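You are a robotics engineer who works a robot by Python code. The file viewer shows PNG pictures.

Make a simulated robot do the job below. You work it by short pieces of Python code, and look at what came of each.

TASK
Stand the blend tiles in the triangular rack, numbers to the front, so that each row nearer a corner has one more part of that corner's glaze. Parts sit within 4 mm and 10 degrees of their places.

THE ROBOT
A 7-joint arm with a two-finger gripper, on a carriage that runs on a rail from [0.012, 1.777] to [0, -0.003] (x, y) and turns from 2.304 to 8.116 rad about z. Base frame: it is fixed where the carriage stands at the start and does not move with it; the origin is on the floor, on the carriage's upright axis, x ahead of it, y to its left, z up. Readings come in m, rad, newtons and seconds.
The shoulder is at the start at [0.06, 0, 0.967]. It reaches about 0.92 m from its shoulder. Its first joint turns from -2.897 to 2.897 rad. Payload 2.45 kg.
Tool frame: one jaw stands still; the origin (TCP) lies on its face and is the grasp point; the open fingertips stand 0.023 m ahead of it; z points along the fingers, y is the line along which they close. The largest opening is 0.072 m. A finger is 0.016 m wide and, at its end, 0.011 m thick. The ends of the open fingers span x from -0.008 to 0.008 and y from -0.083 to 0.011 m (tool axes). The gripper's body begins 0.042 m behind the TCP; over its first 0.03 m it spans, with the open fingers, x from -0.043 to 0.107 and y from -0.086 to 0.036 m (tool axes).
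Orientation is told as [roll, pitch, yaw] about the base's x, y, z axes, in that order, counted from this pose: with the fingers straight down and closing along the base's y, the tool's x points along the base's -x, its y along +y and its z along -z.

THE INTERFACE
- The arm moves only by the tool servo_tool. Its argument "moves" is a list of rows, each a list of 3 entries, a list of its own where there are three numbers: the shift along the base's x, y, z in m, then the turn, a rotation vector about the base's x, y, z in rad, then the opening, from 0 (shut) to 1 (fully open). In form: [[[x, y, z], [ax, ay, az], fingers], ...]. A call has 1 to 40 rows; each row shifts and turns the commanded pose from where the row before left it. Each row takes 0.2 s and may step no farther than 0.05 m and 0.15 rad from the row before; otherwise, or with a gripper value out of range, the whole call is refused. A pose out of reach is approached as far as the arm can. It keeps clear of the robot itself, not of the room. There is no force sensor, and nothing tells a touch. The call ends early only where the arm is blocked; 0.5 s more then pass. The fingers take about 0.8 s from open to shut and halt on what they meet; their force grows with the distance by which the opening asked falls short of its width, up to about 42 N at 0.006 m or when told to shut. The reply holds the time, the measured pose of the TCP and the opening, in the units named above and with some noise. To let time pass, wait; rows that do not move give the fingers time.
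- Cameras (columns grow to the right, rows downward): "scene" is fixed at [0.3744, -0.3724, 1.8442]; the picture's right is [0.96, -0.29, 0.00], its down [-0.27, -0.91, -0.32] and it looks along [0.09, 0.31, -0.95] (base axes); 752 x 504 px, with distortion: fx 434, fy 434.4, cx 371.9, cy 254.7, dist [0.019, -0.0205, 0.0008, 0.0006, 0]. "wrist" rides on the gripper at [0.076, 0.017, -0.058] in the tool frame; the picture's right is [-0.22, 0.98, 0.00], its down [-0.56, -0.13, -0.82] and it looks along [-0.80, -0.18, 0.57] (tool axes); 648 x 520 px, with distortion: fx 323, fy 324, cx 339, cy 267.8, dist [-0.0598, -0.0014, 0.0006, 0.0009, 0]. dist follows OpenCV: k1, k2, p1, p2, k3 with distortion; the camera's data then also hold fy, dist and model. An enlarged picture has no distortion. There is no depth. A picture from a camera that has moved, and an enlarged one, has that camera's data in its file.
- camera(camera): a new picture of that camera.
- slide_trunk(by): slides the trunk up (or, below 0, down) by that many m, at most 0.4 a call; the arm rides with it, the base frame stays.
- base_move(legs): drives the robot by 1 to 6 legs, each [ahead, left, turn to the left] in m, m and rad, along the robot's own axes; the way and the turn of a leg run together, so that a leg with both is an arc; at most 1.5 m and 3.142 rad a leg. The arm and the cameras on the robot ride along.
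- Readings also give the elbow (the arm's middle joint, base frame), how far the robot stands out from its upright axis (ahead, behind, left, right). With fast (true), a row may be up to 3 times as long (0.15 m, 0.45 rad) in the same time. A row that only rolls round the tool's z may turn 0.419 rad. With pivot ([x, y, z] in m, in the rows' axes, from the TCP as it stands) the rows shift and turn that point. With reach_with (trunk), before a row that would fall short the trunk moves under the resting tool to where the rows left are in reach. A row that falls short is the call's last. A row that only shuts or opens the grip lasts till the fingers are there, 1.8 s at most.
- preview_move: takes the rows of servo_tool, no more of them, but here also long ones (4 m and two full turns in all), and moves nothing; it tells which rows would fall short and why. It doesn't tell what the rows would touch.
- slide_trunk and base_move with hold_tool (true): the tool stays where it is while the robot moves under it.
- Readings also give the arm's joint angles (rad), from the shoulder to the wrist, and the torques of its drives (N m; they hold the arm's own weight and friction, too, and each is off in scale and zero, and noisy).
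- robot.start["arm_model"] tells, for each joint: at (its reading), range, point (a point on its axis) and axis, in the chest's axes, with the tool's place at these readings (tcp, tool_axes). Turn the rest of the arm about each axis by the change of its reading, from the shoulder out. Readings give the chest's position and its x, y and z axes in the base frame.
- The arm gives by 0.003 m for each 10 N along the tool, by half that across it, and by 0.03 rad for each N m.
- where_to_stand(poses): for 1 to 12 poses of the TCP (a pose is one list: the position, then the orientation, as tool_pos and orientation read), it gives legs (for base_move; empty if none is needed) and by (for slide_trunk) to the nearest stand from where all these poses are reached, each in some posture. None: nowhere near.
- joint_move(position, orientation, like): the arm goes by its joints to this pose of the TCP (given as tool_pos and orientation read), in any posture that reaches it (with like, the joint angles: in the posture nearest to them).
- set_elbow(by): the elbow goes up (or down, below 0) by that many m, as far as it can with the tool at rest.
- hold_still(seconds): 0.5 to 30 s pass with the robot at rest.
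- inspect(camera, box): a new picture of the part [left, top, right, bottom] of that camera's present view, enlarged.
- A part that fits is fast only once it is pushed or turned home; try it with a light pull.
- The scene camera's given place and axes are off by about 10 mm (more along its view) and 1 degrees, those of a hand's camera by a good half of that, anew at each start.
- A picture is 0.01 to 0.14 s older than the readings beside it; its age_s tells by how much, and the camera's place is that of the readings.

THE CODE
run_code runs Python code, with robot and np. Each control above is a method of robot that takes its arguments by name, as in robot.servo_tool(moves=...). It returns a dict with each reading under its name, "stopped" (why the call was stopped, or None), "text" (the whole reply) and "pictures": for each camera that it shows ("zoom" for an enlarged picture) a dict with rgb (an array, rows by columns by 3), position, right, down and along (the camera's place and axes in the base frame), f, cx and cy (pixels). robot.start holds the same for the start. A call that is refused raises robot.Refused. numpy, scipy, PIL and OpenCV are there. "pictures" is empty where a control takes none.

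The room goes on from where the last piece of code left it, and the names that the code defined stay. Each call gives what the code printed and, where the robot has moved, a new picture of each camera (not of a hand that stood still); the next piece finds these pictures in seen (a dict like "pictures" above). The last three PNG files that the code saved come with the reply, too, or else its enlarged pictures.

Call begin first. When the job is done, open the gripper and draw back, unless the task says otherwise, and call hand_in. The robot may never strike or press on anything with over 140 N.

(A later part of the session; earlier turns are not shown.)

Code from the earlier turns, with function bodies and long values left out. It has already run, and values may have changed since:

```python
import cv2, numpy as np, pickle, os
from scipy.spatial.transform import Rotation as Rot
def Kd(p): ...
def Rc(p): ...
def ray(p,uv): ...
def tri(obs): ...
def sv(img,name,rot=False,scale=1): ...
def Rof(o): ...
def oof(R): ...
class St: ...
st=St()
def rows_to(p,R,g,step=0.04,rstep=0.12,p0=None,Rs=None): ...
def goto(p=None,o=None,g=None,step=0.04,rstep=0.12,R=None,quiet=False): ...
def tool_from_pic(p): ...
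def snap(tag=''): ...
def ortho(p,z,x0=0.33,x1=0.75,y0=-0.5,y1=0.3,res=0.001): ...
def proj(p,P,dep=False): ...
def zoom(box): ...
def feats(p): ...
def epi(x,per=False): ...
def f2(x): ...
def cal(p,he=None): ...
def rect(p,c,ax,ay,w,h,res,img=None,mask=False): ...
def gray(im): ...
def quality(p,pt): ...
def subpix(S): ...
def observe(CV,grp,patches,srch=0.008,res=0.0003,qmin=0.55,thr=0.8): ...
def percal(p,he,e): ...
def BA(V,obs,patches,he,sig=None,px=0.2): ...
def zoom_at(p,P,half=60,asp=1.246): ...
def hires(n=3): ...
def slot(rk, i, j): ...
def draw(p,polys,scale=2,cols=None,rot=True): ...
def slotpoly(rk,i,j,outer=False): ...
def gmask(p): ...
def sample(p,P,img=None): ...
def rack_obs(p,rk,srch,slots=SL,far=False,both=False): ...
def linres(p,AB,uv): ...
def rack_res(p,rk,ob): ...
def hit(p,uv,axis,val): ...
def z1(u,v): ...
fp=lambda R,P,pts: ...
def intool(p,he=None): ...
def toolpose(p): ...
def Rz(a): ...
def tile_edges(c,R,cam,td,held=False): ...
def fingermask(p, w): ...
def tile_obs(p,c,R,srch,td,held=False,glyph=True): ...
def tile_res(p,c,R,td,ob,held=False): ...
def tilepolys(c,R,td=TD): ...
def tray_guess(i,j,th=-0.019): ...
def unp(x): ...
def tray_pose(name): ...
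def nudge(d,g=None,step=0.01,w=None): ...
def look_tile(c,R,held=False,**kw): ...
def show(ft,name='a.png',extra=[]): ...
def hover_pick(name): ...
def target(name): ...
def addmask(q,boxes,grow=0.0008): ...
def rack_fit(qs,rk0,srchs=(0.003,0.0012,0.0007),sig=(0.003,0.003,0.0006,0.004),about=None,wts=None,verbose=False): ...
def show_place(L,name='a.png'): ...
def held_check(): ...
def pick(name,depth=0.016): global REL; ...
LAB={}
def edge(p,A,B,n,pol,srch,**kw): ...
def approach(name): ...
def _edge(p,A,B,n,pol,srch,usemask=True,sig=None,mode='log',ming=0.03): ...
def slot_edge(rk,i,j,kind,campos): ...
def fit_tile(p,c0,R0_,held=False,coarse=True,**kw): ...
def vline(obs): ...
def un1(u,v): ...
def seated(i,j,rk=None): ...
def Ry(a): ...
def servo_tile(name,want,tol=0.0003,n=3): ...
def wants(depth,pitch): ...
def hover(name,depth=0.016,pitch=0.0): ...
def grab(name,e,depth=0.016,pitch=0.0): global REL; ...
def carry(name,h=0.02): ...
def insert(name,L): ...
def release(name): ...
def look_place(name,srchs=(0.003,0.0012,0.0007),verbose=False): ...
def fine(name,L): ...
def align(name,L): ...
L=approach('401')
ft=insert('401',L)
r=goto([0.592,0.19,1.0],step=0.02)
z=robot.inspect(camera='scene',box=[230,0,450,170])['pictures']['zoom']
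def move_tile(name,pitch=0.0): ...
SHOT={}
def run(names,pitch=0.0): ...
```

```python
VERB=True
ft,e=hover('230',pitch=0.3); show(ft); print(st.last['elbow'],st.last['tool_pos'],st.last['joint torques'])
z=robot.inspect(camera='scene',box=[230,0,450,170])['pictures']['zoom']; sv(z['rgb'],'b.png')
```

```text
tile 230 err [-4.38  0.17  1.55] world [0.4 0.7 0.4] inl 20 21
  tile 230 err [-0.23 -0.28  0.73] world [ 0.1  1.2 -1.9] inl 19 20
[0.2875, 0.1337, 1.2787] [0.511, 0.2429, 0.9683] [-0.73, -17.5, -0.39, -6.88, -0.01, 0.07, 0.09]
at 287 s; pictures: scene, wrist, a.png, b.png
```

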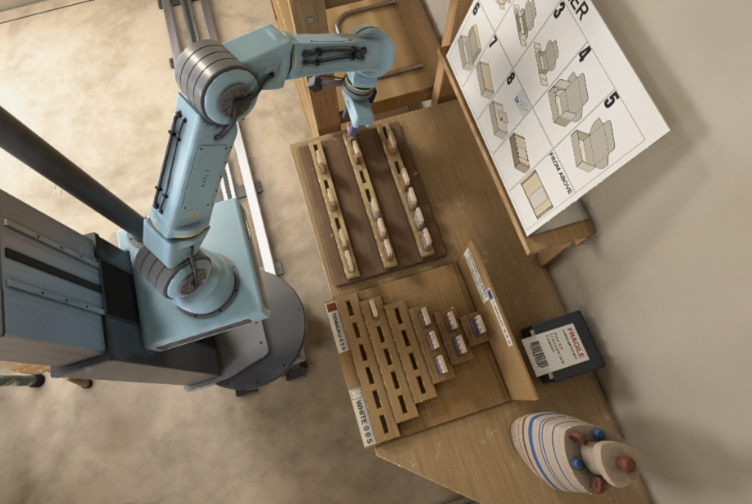

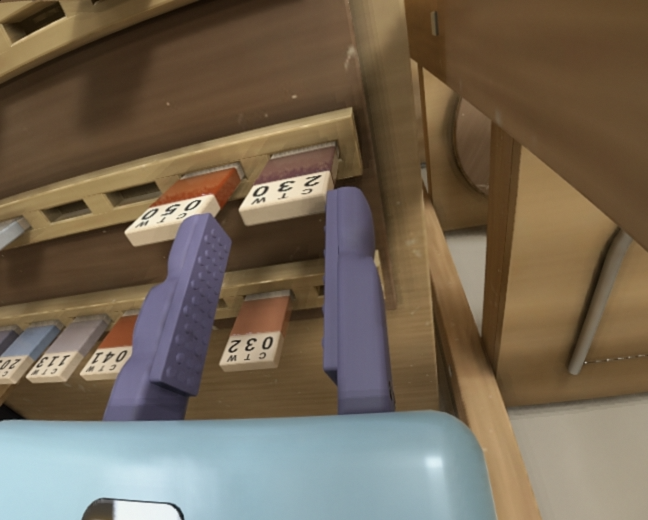

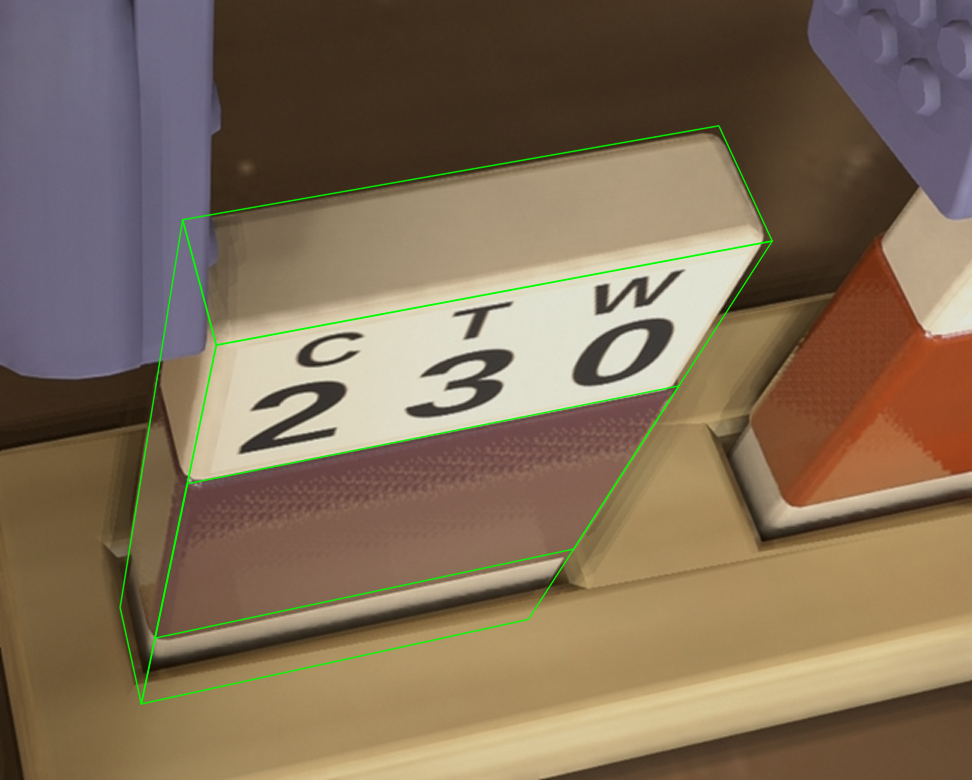

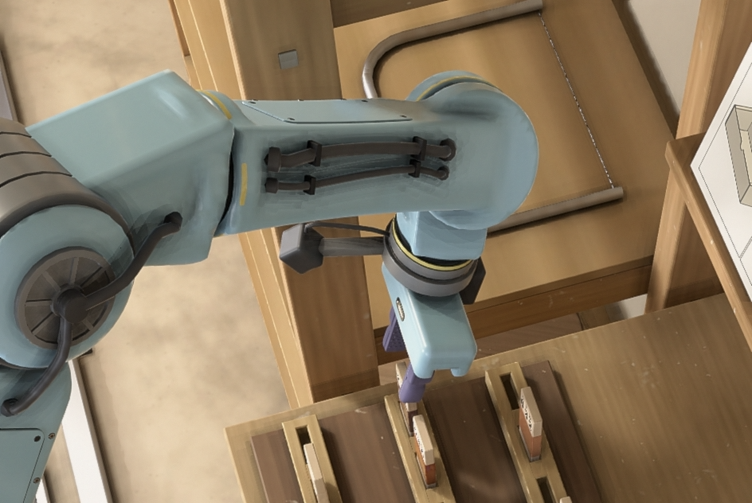

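```python
grab('230',e,pitch=0.3); L=approach('230'); show_place(L); ft=insert('230',L); show(ft,'b.png')
```

```text
tile 230 err [-1.47 -1.81  0.77] world [0.6 1.1 0.1] inl 14 14
  tile 230 err [-0.65  0.11  0.3 ] world [0.7 0.6 0.8] inl 14 14
  held 230 0.0332 [  2.16 -15.7    6.66] [-0.0028 -0.0046  0.0058] 19 19
  place 230 d [ -4.38   1.13 -19.47] rot [-0.003 -0.006  0.006] | wide (array([-0.2, -0.7, -0.2,  1. ]), 13, 16) zoom [0.03 0.14] ['near', 'left', 'right'] | tile 19 19
  place 230 d [ -0.3   -0.36 -12.57] rot [-0.006 -0.006  0.005] | wide (array([ 0.3, -0.1, -0.8, -0.4]), 13, 13) zoom [0.03 0.27] ['near', 'left'] | tile 19 19
  place 230 d [ 0.01 -0.65 -4.01] rot [-0.004 -0.007  0.003] | wide (array([ 0.5, -0.4, -0.9, -1.9]), 11, 11) zoom [-0.24  0.29] ['near'] | tile 19 19
  in hand shift [ 0.02 -0.   -0.03] [ 0.0019 -0.0013  0.0023] 12 12 top [ 0.479  -0.2305  0.9526] tq [-15.86, -6.66]
  in hand shift [ 0.01  0.   -0.02] [ 0.0017 -0.0013  0.0023] 12 12 top [ 0.4787 -0.2305  0.945 ] tq [-16.31, -6.44]
  SEATED 230 [  0.6   0.2   0.2  -3.4  -2.4 -11.5] 15 18
at 305 s; pictures: scene, wrist, a.png, b.png
```

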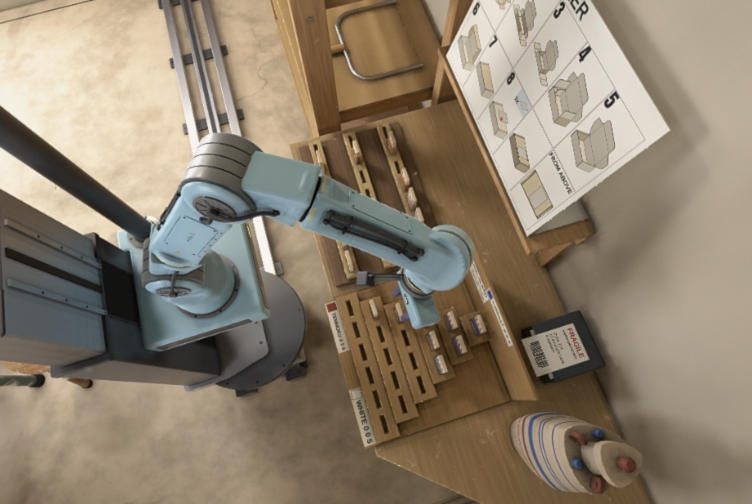

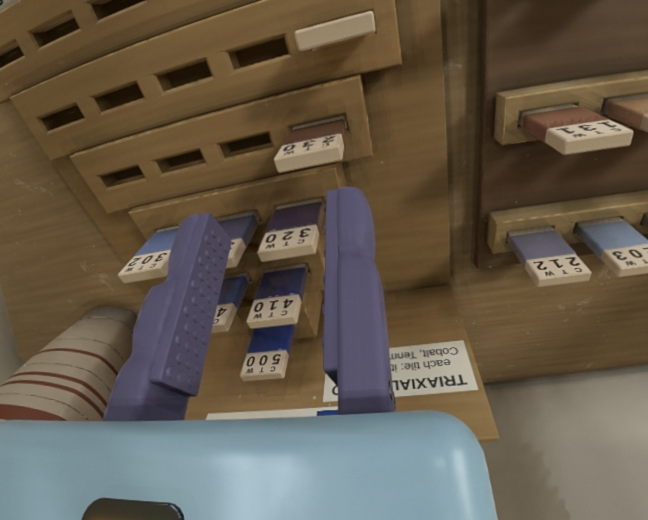

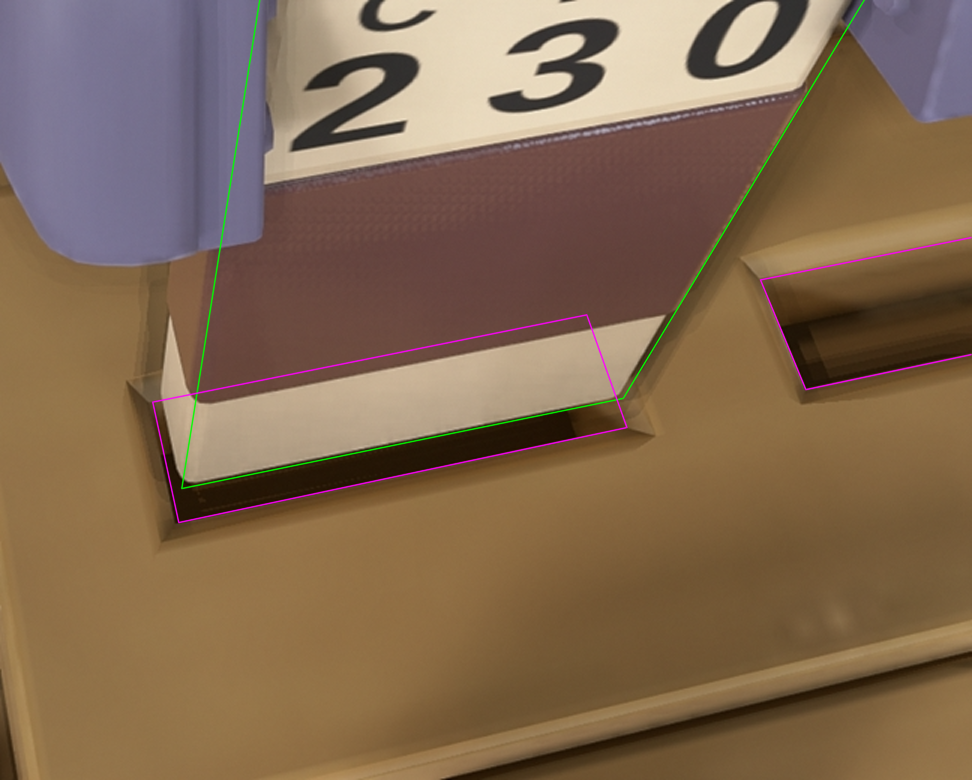

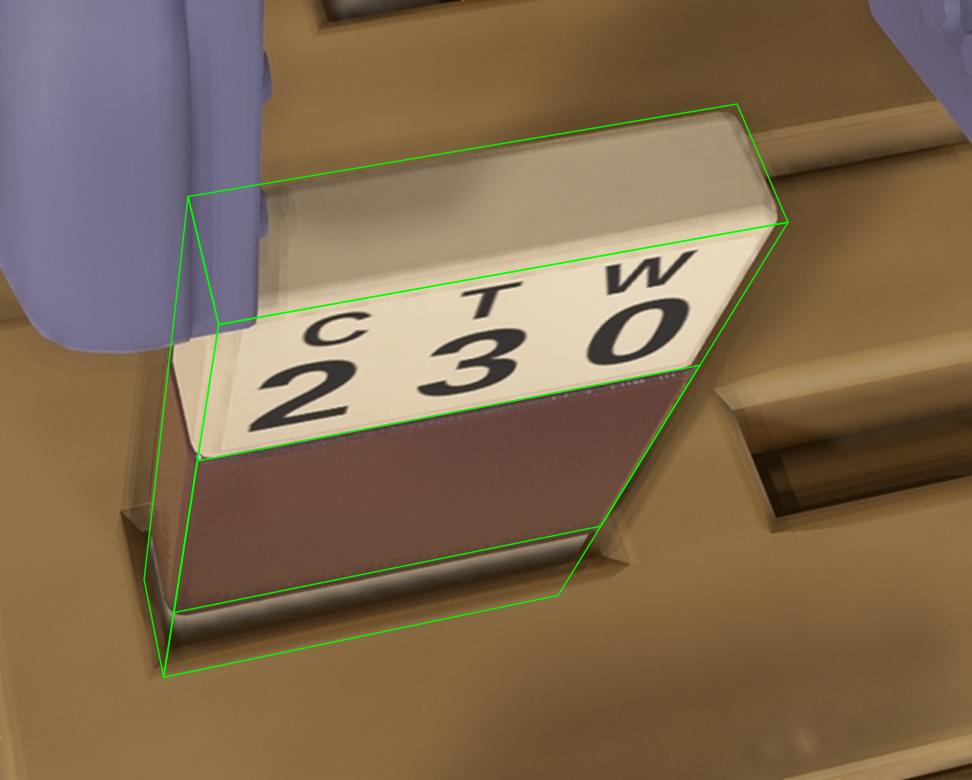

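```python
VERB=False
run(['221','212','203'])
```

```text
held 221 0.033 [ -0.   -15.82   8.01] [-0.0012 -0.0079  0.0023] 21 21
  place 221 d [ -4.95  -0.51 -19.46] rot [-0.005  0.001  0.008] | wide (array([-0.4,  0.2,  0. ,  1.4]), 8, 9) zoom [0.05 0.08] ['near', 'left', 'right'] | tile 19 21
  place 221 d [ -1.17   0.45 -11.45] rot [-0.005  0.001  0.01 ] | wide (array([ 0.5, -0.9, -1.8,  1.9]), 9, 9) zoom [0.18 0.08] ['near', 'left', 'right'] | tile 19 21
  place 221 d [-0.03 -0.98 -4.91] rot [-0.004  0.004  0.009] | wide (array([ 0.4, -0.3, -0.3,  2.8]), 8, 8) zoom [0.15 0.06] ['near', 'left'] | tile 18 21
  place 221 d [-0.03 -0.74 -3.59] rot [-0.006  0.002  0.008] | wide (array([ 0.2,  0.4, -0.4,  0.7]), 7, 8) zoom [0.2  0.04] ['near', 'left'] | tile 19 21
  place 221 d [ 0.17  0.36 -2.07] rot [-0.004  0.001  0.01 ] | wide (array([-0.7, -0.4, -0.1,  2. ]), 6, 7) zoom [ 0.19 -0.03] ['near', 'left'] | tile 19 21
  in hand shift [ 0.1   0.07 -0.11] [ 0.0013 -0.0009  0.0004] 12 14 top [ 0.4777 -0.2809  0.9535] tq [-14.91, -6.57]
  in hand shift [ 0.1   0.06 -0.11] [ 0.0008 -0.0008  0.0007] 12 14 top [ 0.4779 -0.2815  0.9452] tq [-15.58, -6.62]
  SEATED 221 [-1.1 -0.  -0.7 -1.6 -1.3 -9.7] 22 22
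  held 212 0.033 [ -0.34 -15.87   7.43] [ 0.0025 -0.005   0.0031] 20 21
  place 212 d [ -6.07  -0.18 -17.97] rot [-0.003 -0.002  0.005] | wide (array([-0.2,  0.5, -0.5, -0.5]), 4, 4) zoom [-0.46  0.77] ['near', 'left', 'right'] | tile 20 21
  place 212 d [  0.51  -0.3  -12.35] rot [-0.001  0.002  0.007] | wide (array([-0.5,  0.1, -0.3, -1.1]), 6, 6) zoom [-0.02  0.04] ['near', 'left', 'right'] | tile 19 21
  place 212 d [-0.58  0.1  -4.6 ] rot [-0.     0.003  0.006] | wide (array([ 0.4, -0. , -1. ,  2.7]), 5, 5) zoom [0.02 0.46] ['near', 'left'] | tile 19 21
  in hand shift [ 0.05  0.05 -0.08] [ 0.0009 -0.      0.    ] 12 14 top [ 0.4774 -0.3307  0.9533] tq [-15.85, -6.71]
  in hand shift [ 0.06  0.05 -0.08] [ 0.001  -0.     -0.0001] 12 14 top [ 0.4779 -0.3301  0.9463] tq [-16.48, -6.72]
  SEATED 212 [-0.8 -0.1 -1.5  0.2  0.6 -5.8] 19 19
  held 203 0.0333 [  0.52 -15.86   6.36] [ 0.0013 -0.0028 -0.    ] 21 21
  place 203 d [ -4.92  -0.65 -18.13] rot [-0.004 -0.004  0.002] | wide (array([ 0.,  0.,  0., -0.]), 2, 2) zoom [-0.03  0.24] ['near', 'left', 'right'] | tile 20 21
  place 203 d [ -1.07  -0.42 -12.65] rot [-0.002 -0.005  0.003] | wide (array([-0.8, -0.8, -0. ,  0. ]), 2, 2) zoom [-0.75 -0.59] ['near', 'left', 'right'] | tile 20 21
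  place 203 d [-0.66 -1.11 -2.9 ] rot [-0.005 -0.004  0.004] | wide (array([-0.8,  0. , -0. , -0. ]), 1, 1) zoom [-0.64  0.  ] ['near'] | tile 20 21
  place 203 d [ 0.87 -0.87 -3.46] rot [-0.005 -0.005  0.002] | wide None zoom [-0.52 -0.39] ['near', 'left'] | tile 20 21
  place 203 d [-0.37  0.73 -2.34] rot [-0.005 -0.004  0.003] | wide None zoom [-0.15  0.29] ['near', 'left'] | tile 20 21
  place 203 d [-0.05 -0.44 -3.37] rot [-0.005 -0.002  0.004] | wide (array([ 0.6, -0. ,  0. ,  0. ]), 1, 1) zoom [0.75 0.03] ['near', 'left'] | tile 20 21
  in hand shift [-0.07  0.    0.06] [0.0003 0.0013 0.0001] 13 14 top [ 0.4773 -0.3809  0.9557] tq [-17.15, -6.95]
  in hand shift [-0.07 -0.    0.07] [0.0003 0.0014 0.0003] 13 14 top [ 0.4777 -0.381   0.9458] tq [-17.93, -6.78]
  SEATED 203 [-1.6 -0.1 -1.2  6.4 24.7  8.4] 17 22
at 370 s; pictures: scene, wrist, a.png
```

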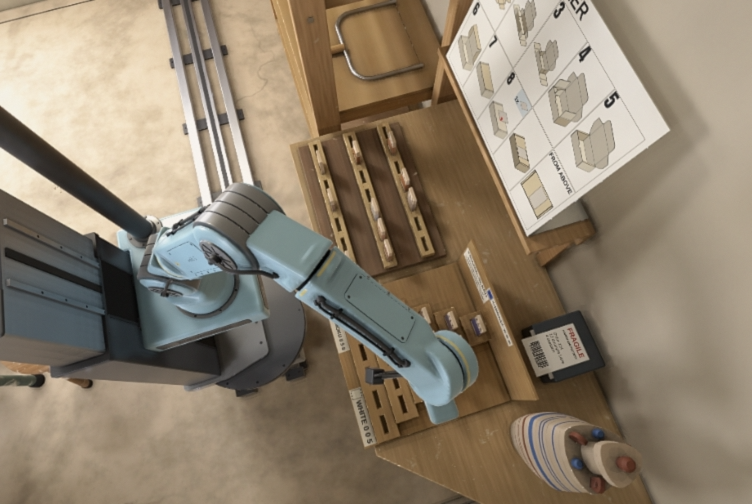

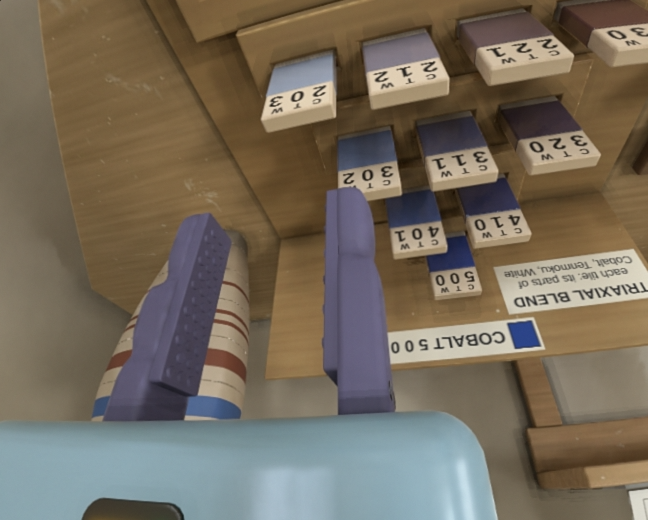

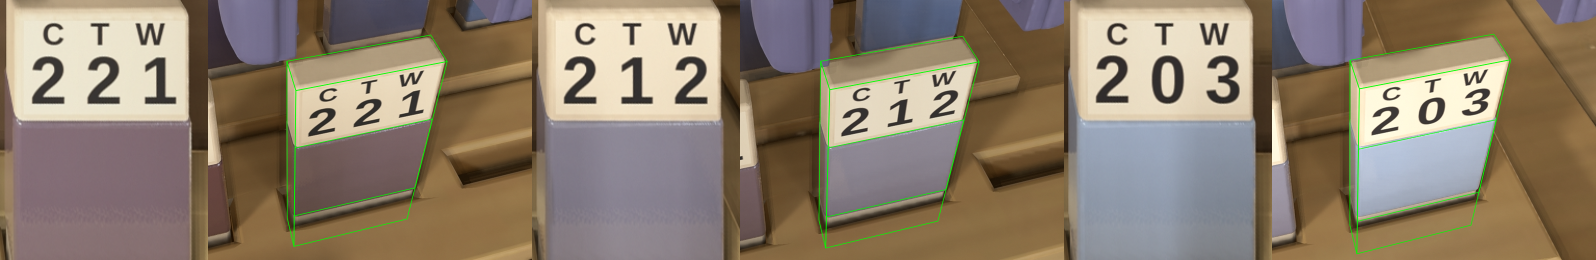

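```python
def sync():
    tp,tR=toolpose(robot.camera(camera='wrist')['pictures']['wrist'])
    d=tp-st.p; w=Rot.from_matrix(tR@st.R.T).as_rotvec()
    assert np.abs(d).max()<0.012
    st.p=st.p+0.7*d; st.R=Rot.from_rotvec(0.7*w).as_matrix()@st.R
    return d,w
print(sync())
_hover=hover;_carry=carry
def hover(name,**kw):
    sync(); return _hover(name,**kw)
def carry(name,h=0.02):
    sync(); return _carry(name,h)
run(['131','122'])
```

```text
(array([ 0.0047, -0.0004, -0.0014]), array([ 0.0027,  0.0032, -0.0036]))
  held 131 0.0333 [ -0.59 -15.95   6.65] [0.0134 0.0008 0.0029] 20 21
  place 131 d [  0.13   1.18 -23.63] rot [-0.003 -0.002  0.002] | wide (array([-1. , -0.3, -0.3,  0.5]), 10, 12) zoom [0.18 0.1 ] ['near', 'left', 'right'] | tile 19 21
  place 131 d [ -0.62  -0.09 -10.44] rot [-0.001 -0.002  0.002] | wide (array([-0.1,  0.8, -0.2,  1.7]), 10, 11) zoom [0.1  0.11] ['near', 'left', 'right'] | tile 19 21
  place 131 d [ 0.51 -0.78 -3.76] rot [-0.002 -0.003  0.003] | wide (array([0.4, 0.2, 0. , 3.9]), 8, 10) zoom [0.42 0.05] ['near', 'left'] | tile 19 21
  place 131 d [ 0.3  -0.62 -2.5 ] rot [ 0.    -0.001  0.004] | wide (array([-0.6, -0.9,  0.3,  2.8]), 8, 10) zoom [0.41 0.02] ['near', 'left'] | tile 18 21
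  in hand shift [ 0.09  0.07 -0.12] [ 0.0021 -0.0002  0.0003] 12 14 top [ 0.4318 -0.2558  0.9475] tq [-12.73, -6.52]
  in hand shift [ 0.1   0.07 -0.12] [0.0019 0.     0.0002] 12 14 top [ 0.4294 -0.2554  0.939 ] tq [-12.95, -6.1]
  SEATED 131 [ 0.4 -0.8 -0.7 -0.8 -0.9 -3.7] 19 21
Traceback (most recent call last):
  File "code43", line 9, in run
    for n_ in names: move_tile(n_,pitch)
                     ~~~~~~~~~^^^^^^^^^^
  File "code43", line 3, in move_tile
    ft,e=hover(name,pitch=pitch); grab(name,e,pitch=pitch); L=approach(name); ft=insert(name,L)
         ~~~~~^^^^^^^^^^^^^^^^^^
  File "code48", line 11, in hover
    sync(); return _hover(name,**kw)
                   ~~~~~~^^^^^^^^^^^
  File "code39", line 28, in hover
    ft,e=servo_tile(name,wh,tol=0.0004); assert abs(e[1])<0.0007
                                                ^^^^^^^^^^^^^^^^
AssertionError
at 396 s; pictures: scene, wrist, a.png
```

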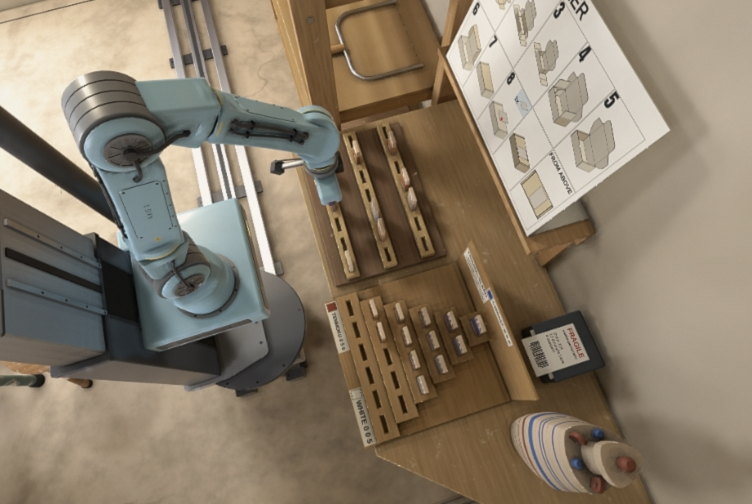

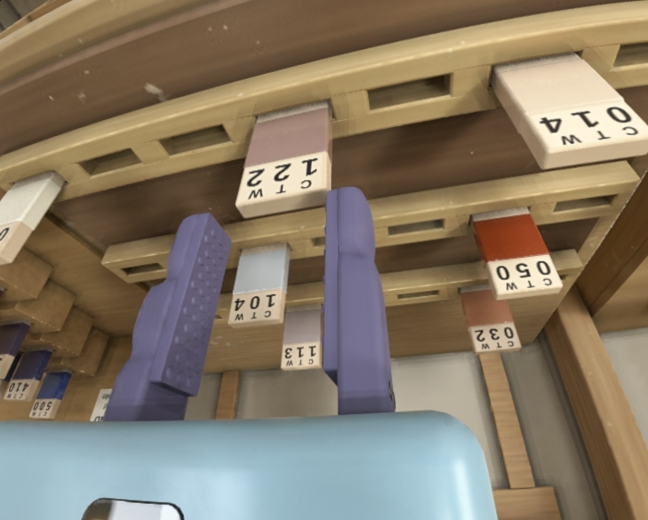

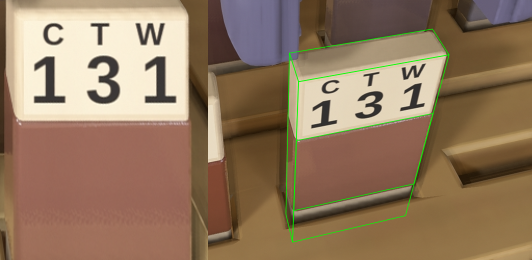

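```python
def servo_tile(name,want,tol=0.0003,n=6):
    c,R=tray_pose(name)
    for k in range(n+1):
        ft=look_tile(c,R,sigr=(0.004,0.004,0.008))
        e=ft['tR']@(ft['ct']-want)
        if VERB: print('  tile',name,'err',(e*1e3).round(2),'world',(ft['x'][:3]*1e3).round(1),'inl',ft['inl'],ft['n'])
        assert ft['inl']>=9 and np.abs(e).max()<0.006,('bad tile fit',e,ft['inl'])
        if (abs(e[1])<tol+(0.0002 if k>0 else 0) and abs(e[0])<0.0012 and abs(e[2])<0.0015) or k==n: break
        nudge(e*(0.8 if k==0 else 0.55))
    return ft,e
VERB=True
ft,e=servo_tile('122',wants(0.016,0)[0],tol=0.0004); assert abs(e[1])<0.0007
grab('122',e); L=approach('122'); show_place(L); ft=insert('122',L); show(ft,'b.png')
```

```text
tile 122 err [0.86 0.94 0.04] world [-0.1  0.4  0.2] inl 21 21
  tile 122 err [-0.16 -0.11  0.82] world [-0.3  1.7 -0.5] inl 22 22
  tile 122 err [-0.93 -1.44  0.26] world [-0.3  0.3 -0.6] inl 16 16
  tile 122 err [-0.68 -0.27  0.41] world [-0.7  1.3  0.3] inl 14 15
  held 122 0.0334 [  0.34 -15.78   6.42] [-0.0001  0.0028  0.0012] 21 21
  place 122 d [ -0.07  -0.98 -24.09] rot [-0.003 -0.002 -0.   ] | wide (array([-0.4, -0.3, -1.1,  1.1]), 9, 9) zoom [0.12 0.05] ['near', 'left', 'right'] | tile 19 21
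  place 122 d [ -0.17  -0.38 -10.63] rot [-0.001 -0.    -0.001] | wide (array([ 0.1, -0.3, -0.7,  0.5]), 8, 9) zoom [0.02 0.07] ['near', 'left', 'right'] | tile 19 21
  place 122 d [ 0.88  0.63 -2.97] rot [-0.003 -0.003  0.003] | wide (array([-0.2, -0.5, -0.5,  1.5]), 6, 7) zoom [0.4 0. ] ['near', 'left'] | tile 18 20
  place 122 d [-0.45 -0.09 -2.29] rot [-0.003 -0.002  0.002] | wide (array([-0.3,  0.2, -0.1,  2.6]), 6, 8) zoom [0.34 0.24] ['near', 'left'] | tile 18 20
  in hand shift [-0.18 -0.07  0.2 ] [-0.0002  0.002   0.0024] 12 14 top [ 0.4293 -0.3055  0.9464] tq [-13.89, -6.51]
  in hand shift [-0.15 -0.06  0.16] [-0.0002  0.0019  0.002 ] 12 14 top [ 0.4309 -0.3044  0.9386] tq [-14.09, -6.46]
  SEATED 122 [ 0.2  0.2 -0.7 -0.5  0.5  4.2] 19 20
at 414 s; pictures: scene, wrist, a.png, b.png
```

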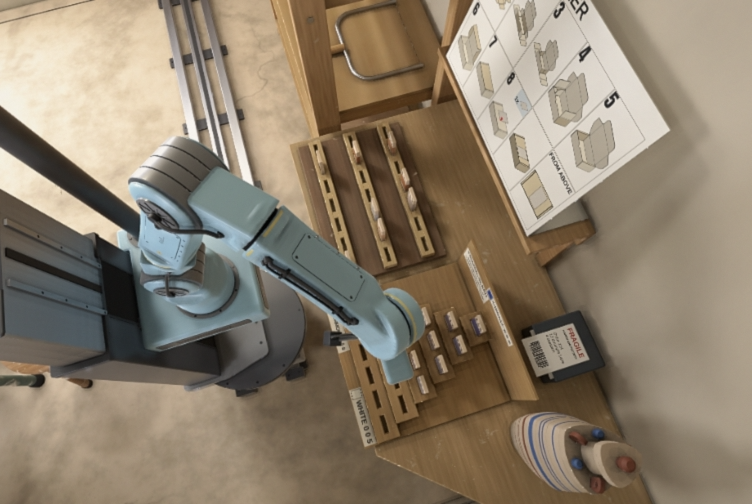

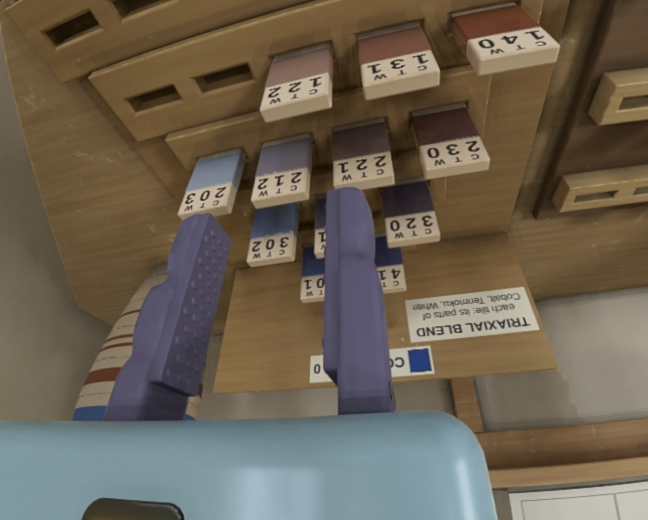

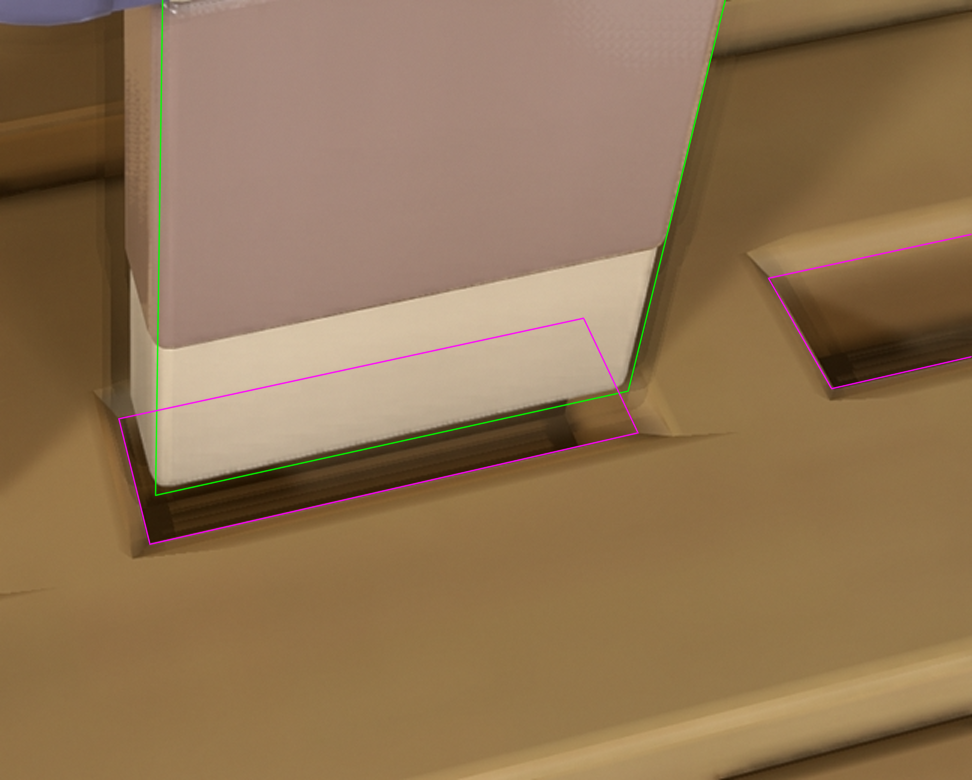

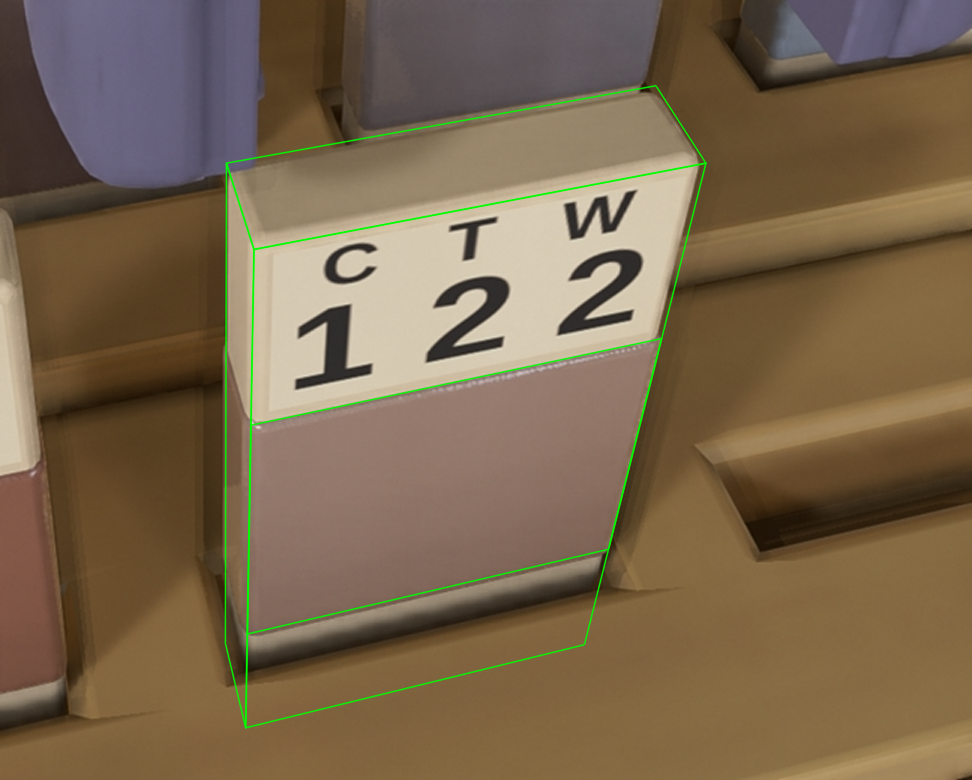

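```python
VERB=False
run(['113','104'])
```

```text
held 113 0.0329 [ -0.41 -15.83   6.31] [ 0.0015  0.0009 -0.005 ] 21 21
  place 113 d [ -1.53  -0.42 -21.32] rot [-0.004 -0.     0.007] | wide (array([-0.3,  0.2, -1.9,  3.5]), 6, 6) zoom [ 0.13 -0.01] ['near', 'left', 'right'] | tile 19 21
  place 113 d [-0.59  0.68 -8.97] rot [-0.004 -0.     0.006] | wide (array([-0.4,  0.9, -1.6, -0.1]), 5, 6) zoom [-1.24  1.27] ['near', 'left'] | tile 19 21
  place 113 d [ 0.96 -0.43 -7.21] rot [-0.003  0.002  0.005] | wide (array([-0.1, -0.1, -0.3,  3.1]), 5, 5) zoom [0.16 0.38] ['near', 'left'] | tile 19 21
  place 113 d [-0.4   0.27 -2.79] rot [-0.003 -0.001  0.005] | wide (array([ 0.3, -1.2, -0.9,  5.1]), 4, 5) zoom [ 0.34 -0.71] ['near', 'left'] | tile 19 21
  in hand shift [ 0.04  0.05 -0.08] [ 0.0009  0.0006 -0.0005] 12 14 top [ 0.4295 -0.3565  0.9481] tq [-15.74, -6.57]
  in hand shift [ 0.05  0.04 -0.09] [ 0.0008  0.0007 -0.0008] 12 14 top [ 0.4277 -0.3563  0.9384] tq [-15.7, -6.4]
  SEATED 113 [-0.7 -0.2 -0.6  9.  26.9 13.2] 16 21
  held 104 0.0332 [ -0.77 -15.92   7.32] [ 0.0086  0.0009 -0.0041] 17 21
  place 104 d [  2.68  -0.26 -23.09] rot [-0.001 -0.004  0.001] | wide (array([-1.2,  0.5, -0. , -0. ]), 2, 2) zoom [-1.14  0.72] ['near', 'left', 'right'] | tile 18 21
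  place 104 d [ -0.43   0.17 -10.01] rot [-0.001 -0.003 -0.001] | wide (array([-0.2, -1. ,  0. ,  0. ]), 2, 2) zoom [-0.24 -0.82] ['near', 'left', 'right'] | tile 19 21
  place 104 d [-0.21 -0.03 -4.59] rot [-0.002 -0.002 -0.001] | wide (array([-0.5,  0. , -0. , -0. ]), 1, 1) zoom [ 0.1  -0.03] ['near', 'left'] | tile 18 21
  in hand shift [ 0.08  0.09 -0.17] [ 0.0029 -0.0036 -0.0026] 12 14 top [ 0.4308 -0.4064  0.9477] tq [-17.21, -6.76]
  in hand shift [ 0.07  0.09 -0.16] [ 0.0029 -0.0035 -0.0026] 12 14 top [ 0.4285 -0.4058  0.9392] tq [-16.57, -7.02]
  SEATED 104 [-0.1  0.3 -0.2  9.  27.5  5.5] 17 22
at 458 s; pictures: scene, wrist, a.png
```

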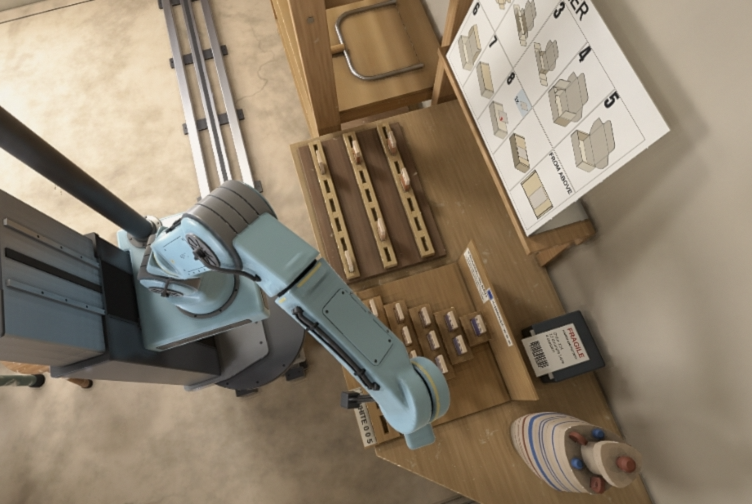

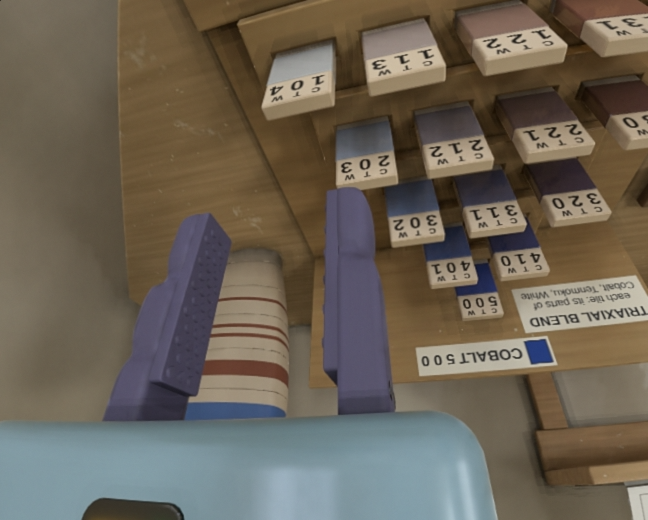

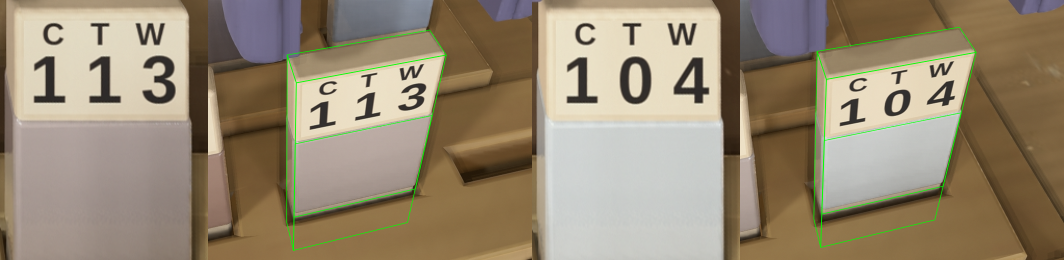

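```python
run(['050','041','032'])
```

```text
held 050 0.0333 [ -0.58 -15.77   7.19] [-0.0036  0.0027 -0.0007] 21 21
  place 050 d [  1.36   1.28 -21.86] rot [ 0.002 -0.     0.002] | wide (array([-1.5, -0.2, -0.3, -0.4]), 9, 9) zoom [0.29 0.15] ['near', 'left', 'right'] | tile 20 21
  place 050 d [  0.54  -0.18 -12.05] rot [0.001 0.001 0.004] | wide (array([ 0.2,  0.1, -1.4,  1.4]), 7, 8) zoom [0.52 0.11] ['near', 'left', 'right'] | tile 20 21
  place 050 d [-1.3  -0.82 -4.12] rot [ 0.002 -0.     0.005] | wide (array([-1.5, -0.2, -0. ,  2.4]), 6, 7) zoom [ 0.62 -0.15] ['near', 'left'] | tile 20 21
  place 050 d [-0.55  0.17 -3.17] rot [0.002 0.    0.007] | wide (array([-1. ,  1.2, -1. ,  4.6]), 6, 7) zoom [ 0.78 -0.01] ['near', 'left'] | tile 19 21
  in hand shift [ 0.    0.03 -0.05] [ 0.0011 -0.0007  0.    ] 13 14 top [ 0.3824 -0.18    0.9389] tq [-9.12, -5.68]
  in hand shift [ 0.05  0.05 -0.1 ] [ 0.0017 -0.0017 -0.0009] 13 14 top [ 0.3827 -0.1797  0.9319] tq [-9.45, -5.8]
  SEATED 050 [ 1.   1.  -0.1 -0.1 -3.6 -0.2] 20 21
  held 041 0.033 [  0.14 -15.83   6.46] [ 0.0012 -0.0007 -0.0037] 21 21
  place 041 d [  2.1   -0.94 -20.52] rot [-0.005  0.001  0.007] | wide (array([ 0.2,  1.1, -0.9, -0.5]), 9, 9) zoom [0.28 0.09] ['near', 'left', 'right'] | tile 20 21
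  place 041 d [ -0.8   -0.53 -12.15] rot [-0.003  0.003  0.009] | wide (array([-0.1,  0.1,  0.2,  2.5]), 7, 8) zoom [0.53 0.03] ['near', 'left', 'right'] | tile 20 21
  place 041 d [-0.74  0.69 -4.62] rot [-0.003  0.002  0.004] | wide (array([ 1.3, -0.3, -1. , -0.6]), 6, 7) zoom [ 0.   -0.09] ['near', 'left'] | tile 20 21
  place 041 d [ 0.17 -0.62 -3.3 ] rot [-0.004  0.002  0.011] | wide (array([-0.8, -0.6, -1. ,  3.6]), 6, 7) zoom [0.72 0.2 ] ['near', 'left'] | tile 19 20
  in hand shift [-0.05  0.01  0.01] [0.0008 0.0005 0.0002] 13 14 top [ 0.3819 -0.2299  0.94  ] tq [-10.76, -5.86]
  in hand shift [ 0.03  0.07 -0.07] [ 0.0014 -0.0007 -0.0008] 13 14 top [ 0.3819 -0.2302  0.9322] tq [-10.27, -6.06]
  SEATED 041 [ 0.5  0.6 -1.5 -0.6 -1.5 -1.8] 20 21
  held 032 0.0335 [ -0.03 -15.82   6.78] [-0.0016 -0.0017 -0.0018] 21 21
  place 032 d [ -0.13   0.62 -21.75] rot [-0.003  0.003 -0.002] | wide (array([-0.6, -0.2, -0.7,  0.1]), 8, 8) zoom [0.31 0.09] ['near', 'left', 'right'] | tile 19 21
  place 032 d [ -0.4    0.44 -10.88] rot [-0.003  0.003  0.001] | wide (array([-0.4, -1.2, -1. ,  3.6]), 8, 8) zoom [0.6  0.06] ['near', 'left', 'right'] | tile 19 21
  place 032 d [-1.12  0.44 -3.88] rot [-0.002  0.002 -0.   ] | wide (array([-1.3,  0.4,  0.4,  3.9]), 6, 7) zoom [ 0.56 -1.18] ['near', 'left'] | tile 19 21
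  place 032 d [ 0.86 -0.39 -2.42] rot [-0.001  0.002  0.002] | wide (array([-1.4,  0.2, -0.4,  5.3]), 6, 6) zoom [0.58 0.05] ['near', 'left'] | tile 19 21
  place 032 d [-0.   -0.09 -2.85] rot [-0.004  0.002  0.002] | wide (array([-0.2,  0.1, -0.4,  4.9]), 7, 7) zoom [0.77 0.03] ['near', 'left'] | tile 18 20
  in hand shift [-0.08 -0.03  0.06] [-0.      0.0002  0.0018] 12 14 top [ 0.3827 -0.2799  0.9407] tq [-11.13, -5.89]
  in hand shift [-0.08 -0.02  0.07] [0.     0.0003 0.0015] 12 14 top [ 0.3828 -0.2798  0.9315] tq [-12.01, -5.9]
  SEATED 032 [-0.2  0.9 -0.1 -0.1 -1.2  4.3] 19 20
at 525 s; pictures: scene, wrist, a.png
```

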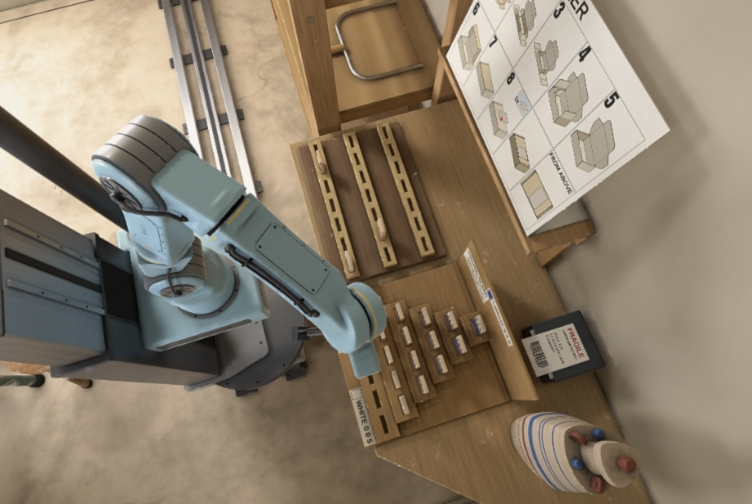

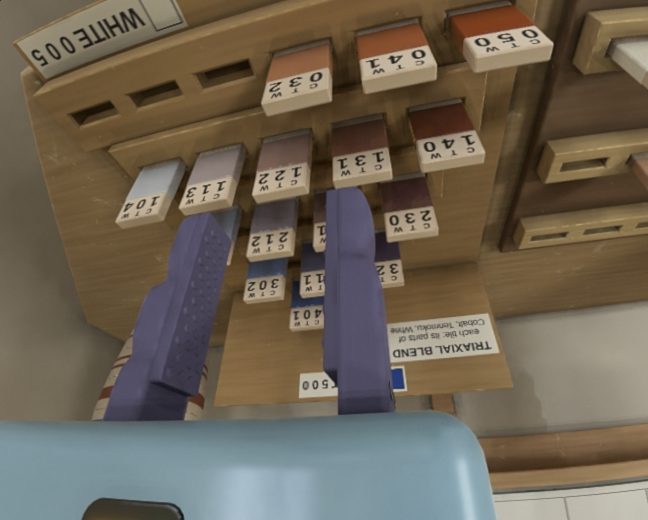

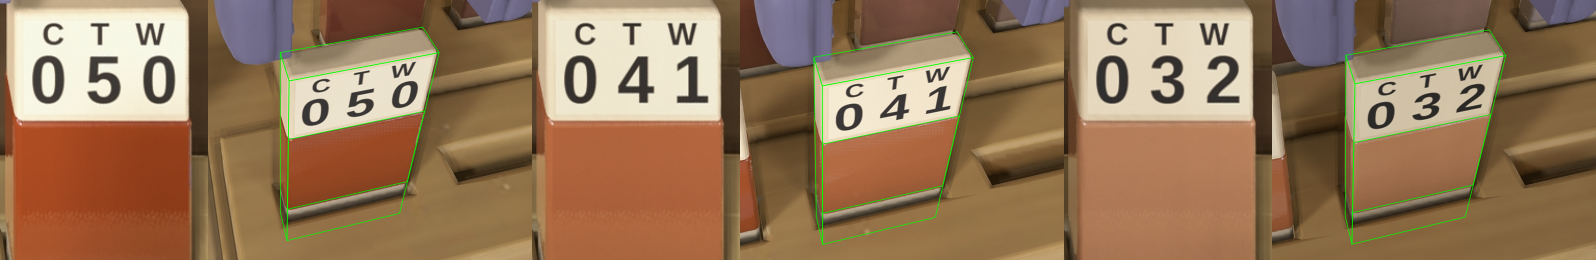

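```python
run(['023'])
VERB=True
ft,e=hover('014'); ft=grab('014',e); show(ft,'b.png'); L=approach('014'); show_place(L,'c.png')
```

```text
held 023 0.0332 [ -0.81 -15.86   7.48] [0.0034 0.0015 0.0005] 21 21
  place 023 d [  0.72   0.61 -21.92] rot [ 0.003 -0.002  0.004] | wide (array([-0.3,  0.1,  0.4,  2.2]), 6, 6) zoom [0.34 0.07] ['near', 'left', 'right'] | tile 19 21
  place 023 d [ -0.27  -0.16 -11.46] rot [ 0.002 -0.003  0.004] | wide (array([-0.3,  0.6, -0.3,  1.8]), 6, 6) zoom [0.27 0.11] ['near', 'left', 'right'] | tile 19 21
  place 023 d [ 0.14  0.84 -3.19] rot [ 0.001 -0.003  0.002] | wide (array([-1.9,  1.6,  0.2,  3.7]), 4, 6) zoom [-1.32  0.36] ['near', 'left'] | tile 19 21
  place 023 d [ 0.62 -0.51 -4.88] rot [ 0.002 -0.001  0.003] | wide (array([-1.4,  0.4,  0.2,  3.7]), 4, 5) zoom [-0.76  0.43] ['near', 'left'] | tile 19 21
  in hand shift [ 0.04  0.05 -0.09] [0.0008 0.0005 0.0001] 12 14 top [ 0.3818 -0.3308  0.9386] tq [-12.83, -6.09]
  in hand shift [-0.1  -0.03  0.09] [0.0001 0.0011 0.0015] 12 14 top [ 0.3822 -0.3294  0.9308] tq [-13.48, -6.05]
  SEATED 023 [ 0.4  0.1 -1.   0.8  0.7 -1.4] 19 21
  tile 014 err [ 0.66 -1.85 -0.14] world [-0.9  0.9 -1. ] inl 21 22
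  tile 014 err [ 0.87 -0.31 -0.9 ] world [-0.2 -1.  -0.6] inl 21 22
  tile 014 err [-0.6  -3.02 -0.37] world [-0.7  0.9  1.1] inl 13 15
  tile 014 err [-0.42  0.16 -0.7 ] world [-0.6  0.5 -0.5] inl 13 15
  held 014 0.0332 [  0.14 -15.78   7.76] [ 0.0031  0.001  -0.0003] 19 21
  place 014 d [ -0.33   2.78 -22.5 ] rot [ 0.002 -0.004  0.002] | wide (array([-0.3, -0.3, -0.6,  3.5]), 4, 4) zoom [-0.25 -0.04] ['near', 'left', 'right'] | tile 17 20
  place 014 d [  1.08  -1.7  -11.76] rot [ 0.002 -0.003  0.004] | wide (array([-0.2, -0.2, -0. , -2.1]), 2, 3) zoom [-0.54 -0.24] ['near', 'left'] | tile 19 21
  place 014 d [-0.25 -0.45 -4.14] rot [ 0.002 -0.002  0.002] | wide (array([  0.6,   1.1,  -0. , -10.3]), 3, 3) zoom [0.29 1.18] ['near', 'left'] | tile 19 21
at 563 s; pictures: scene, wrist, a.png, b.png, c.png
```

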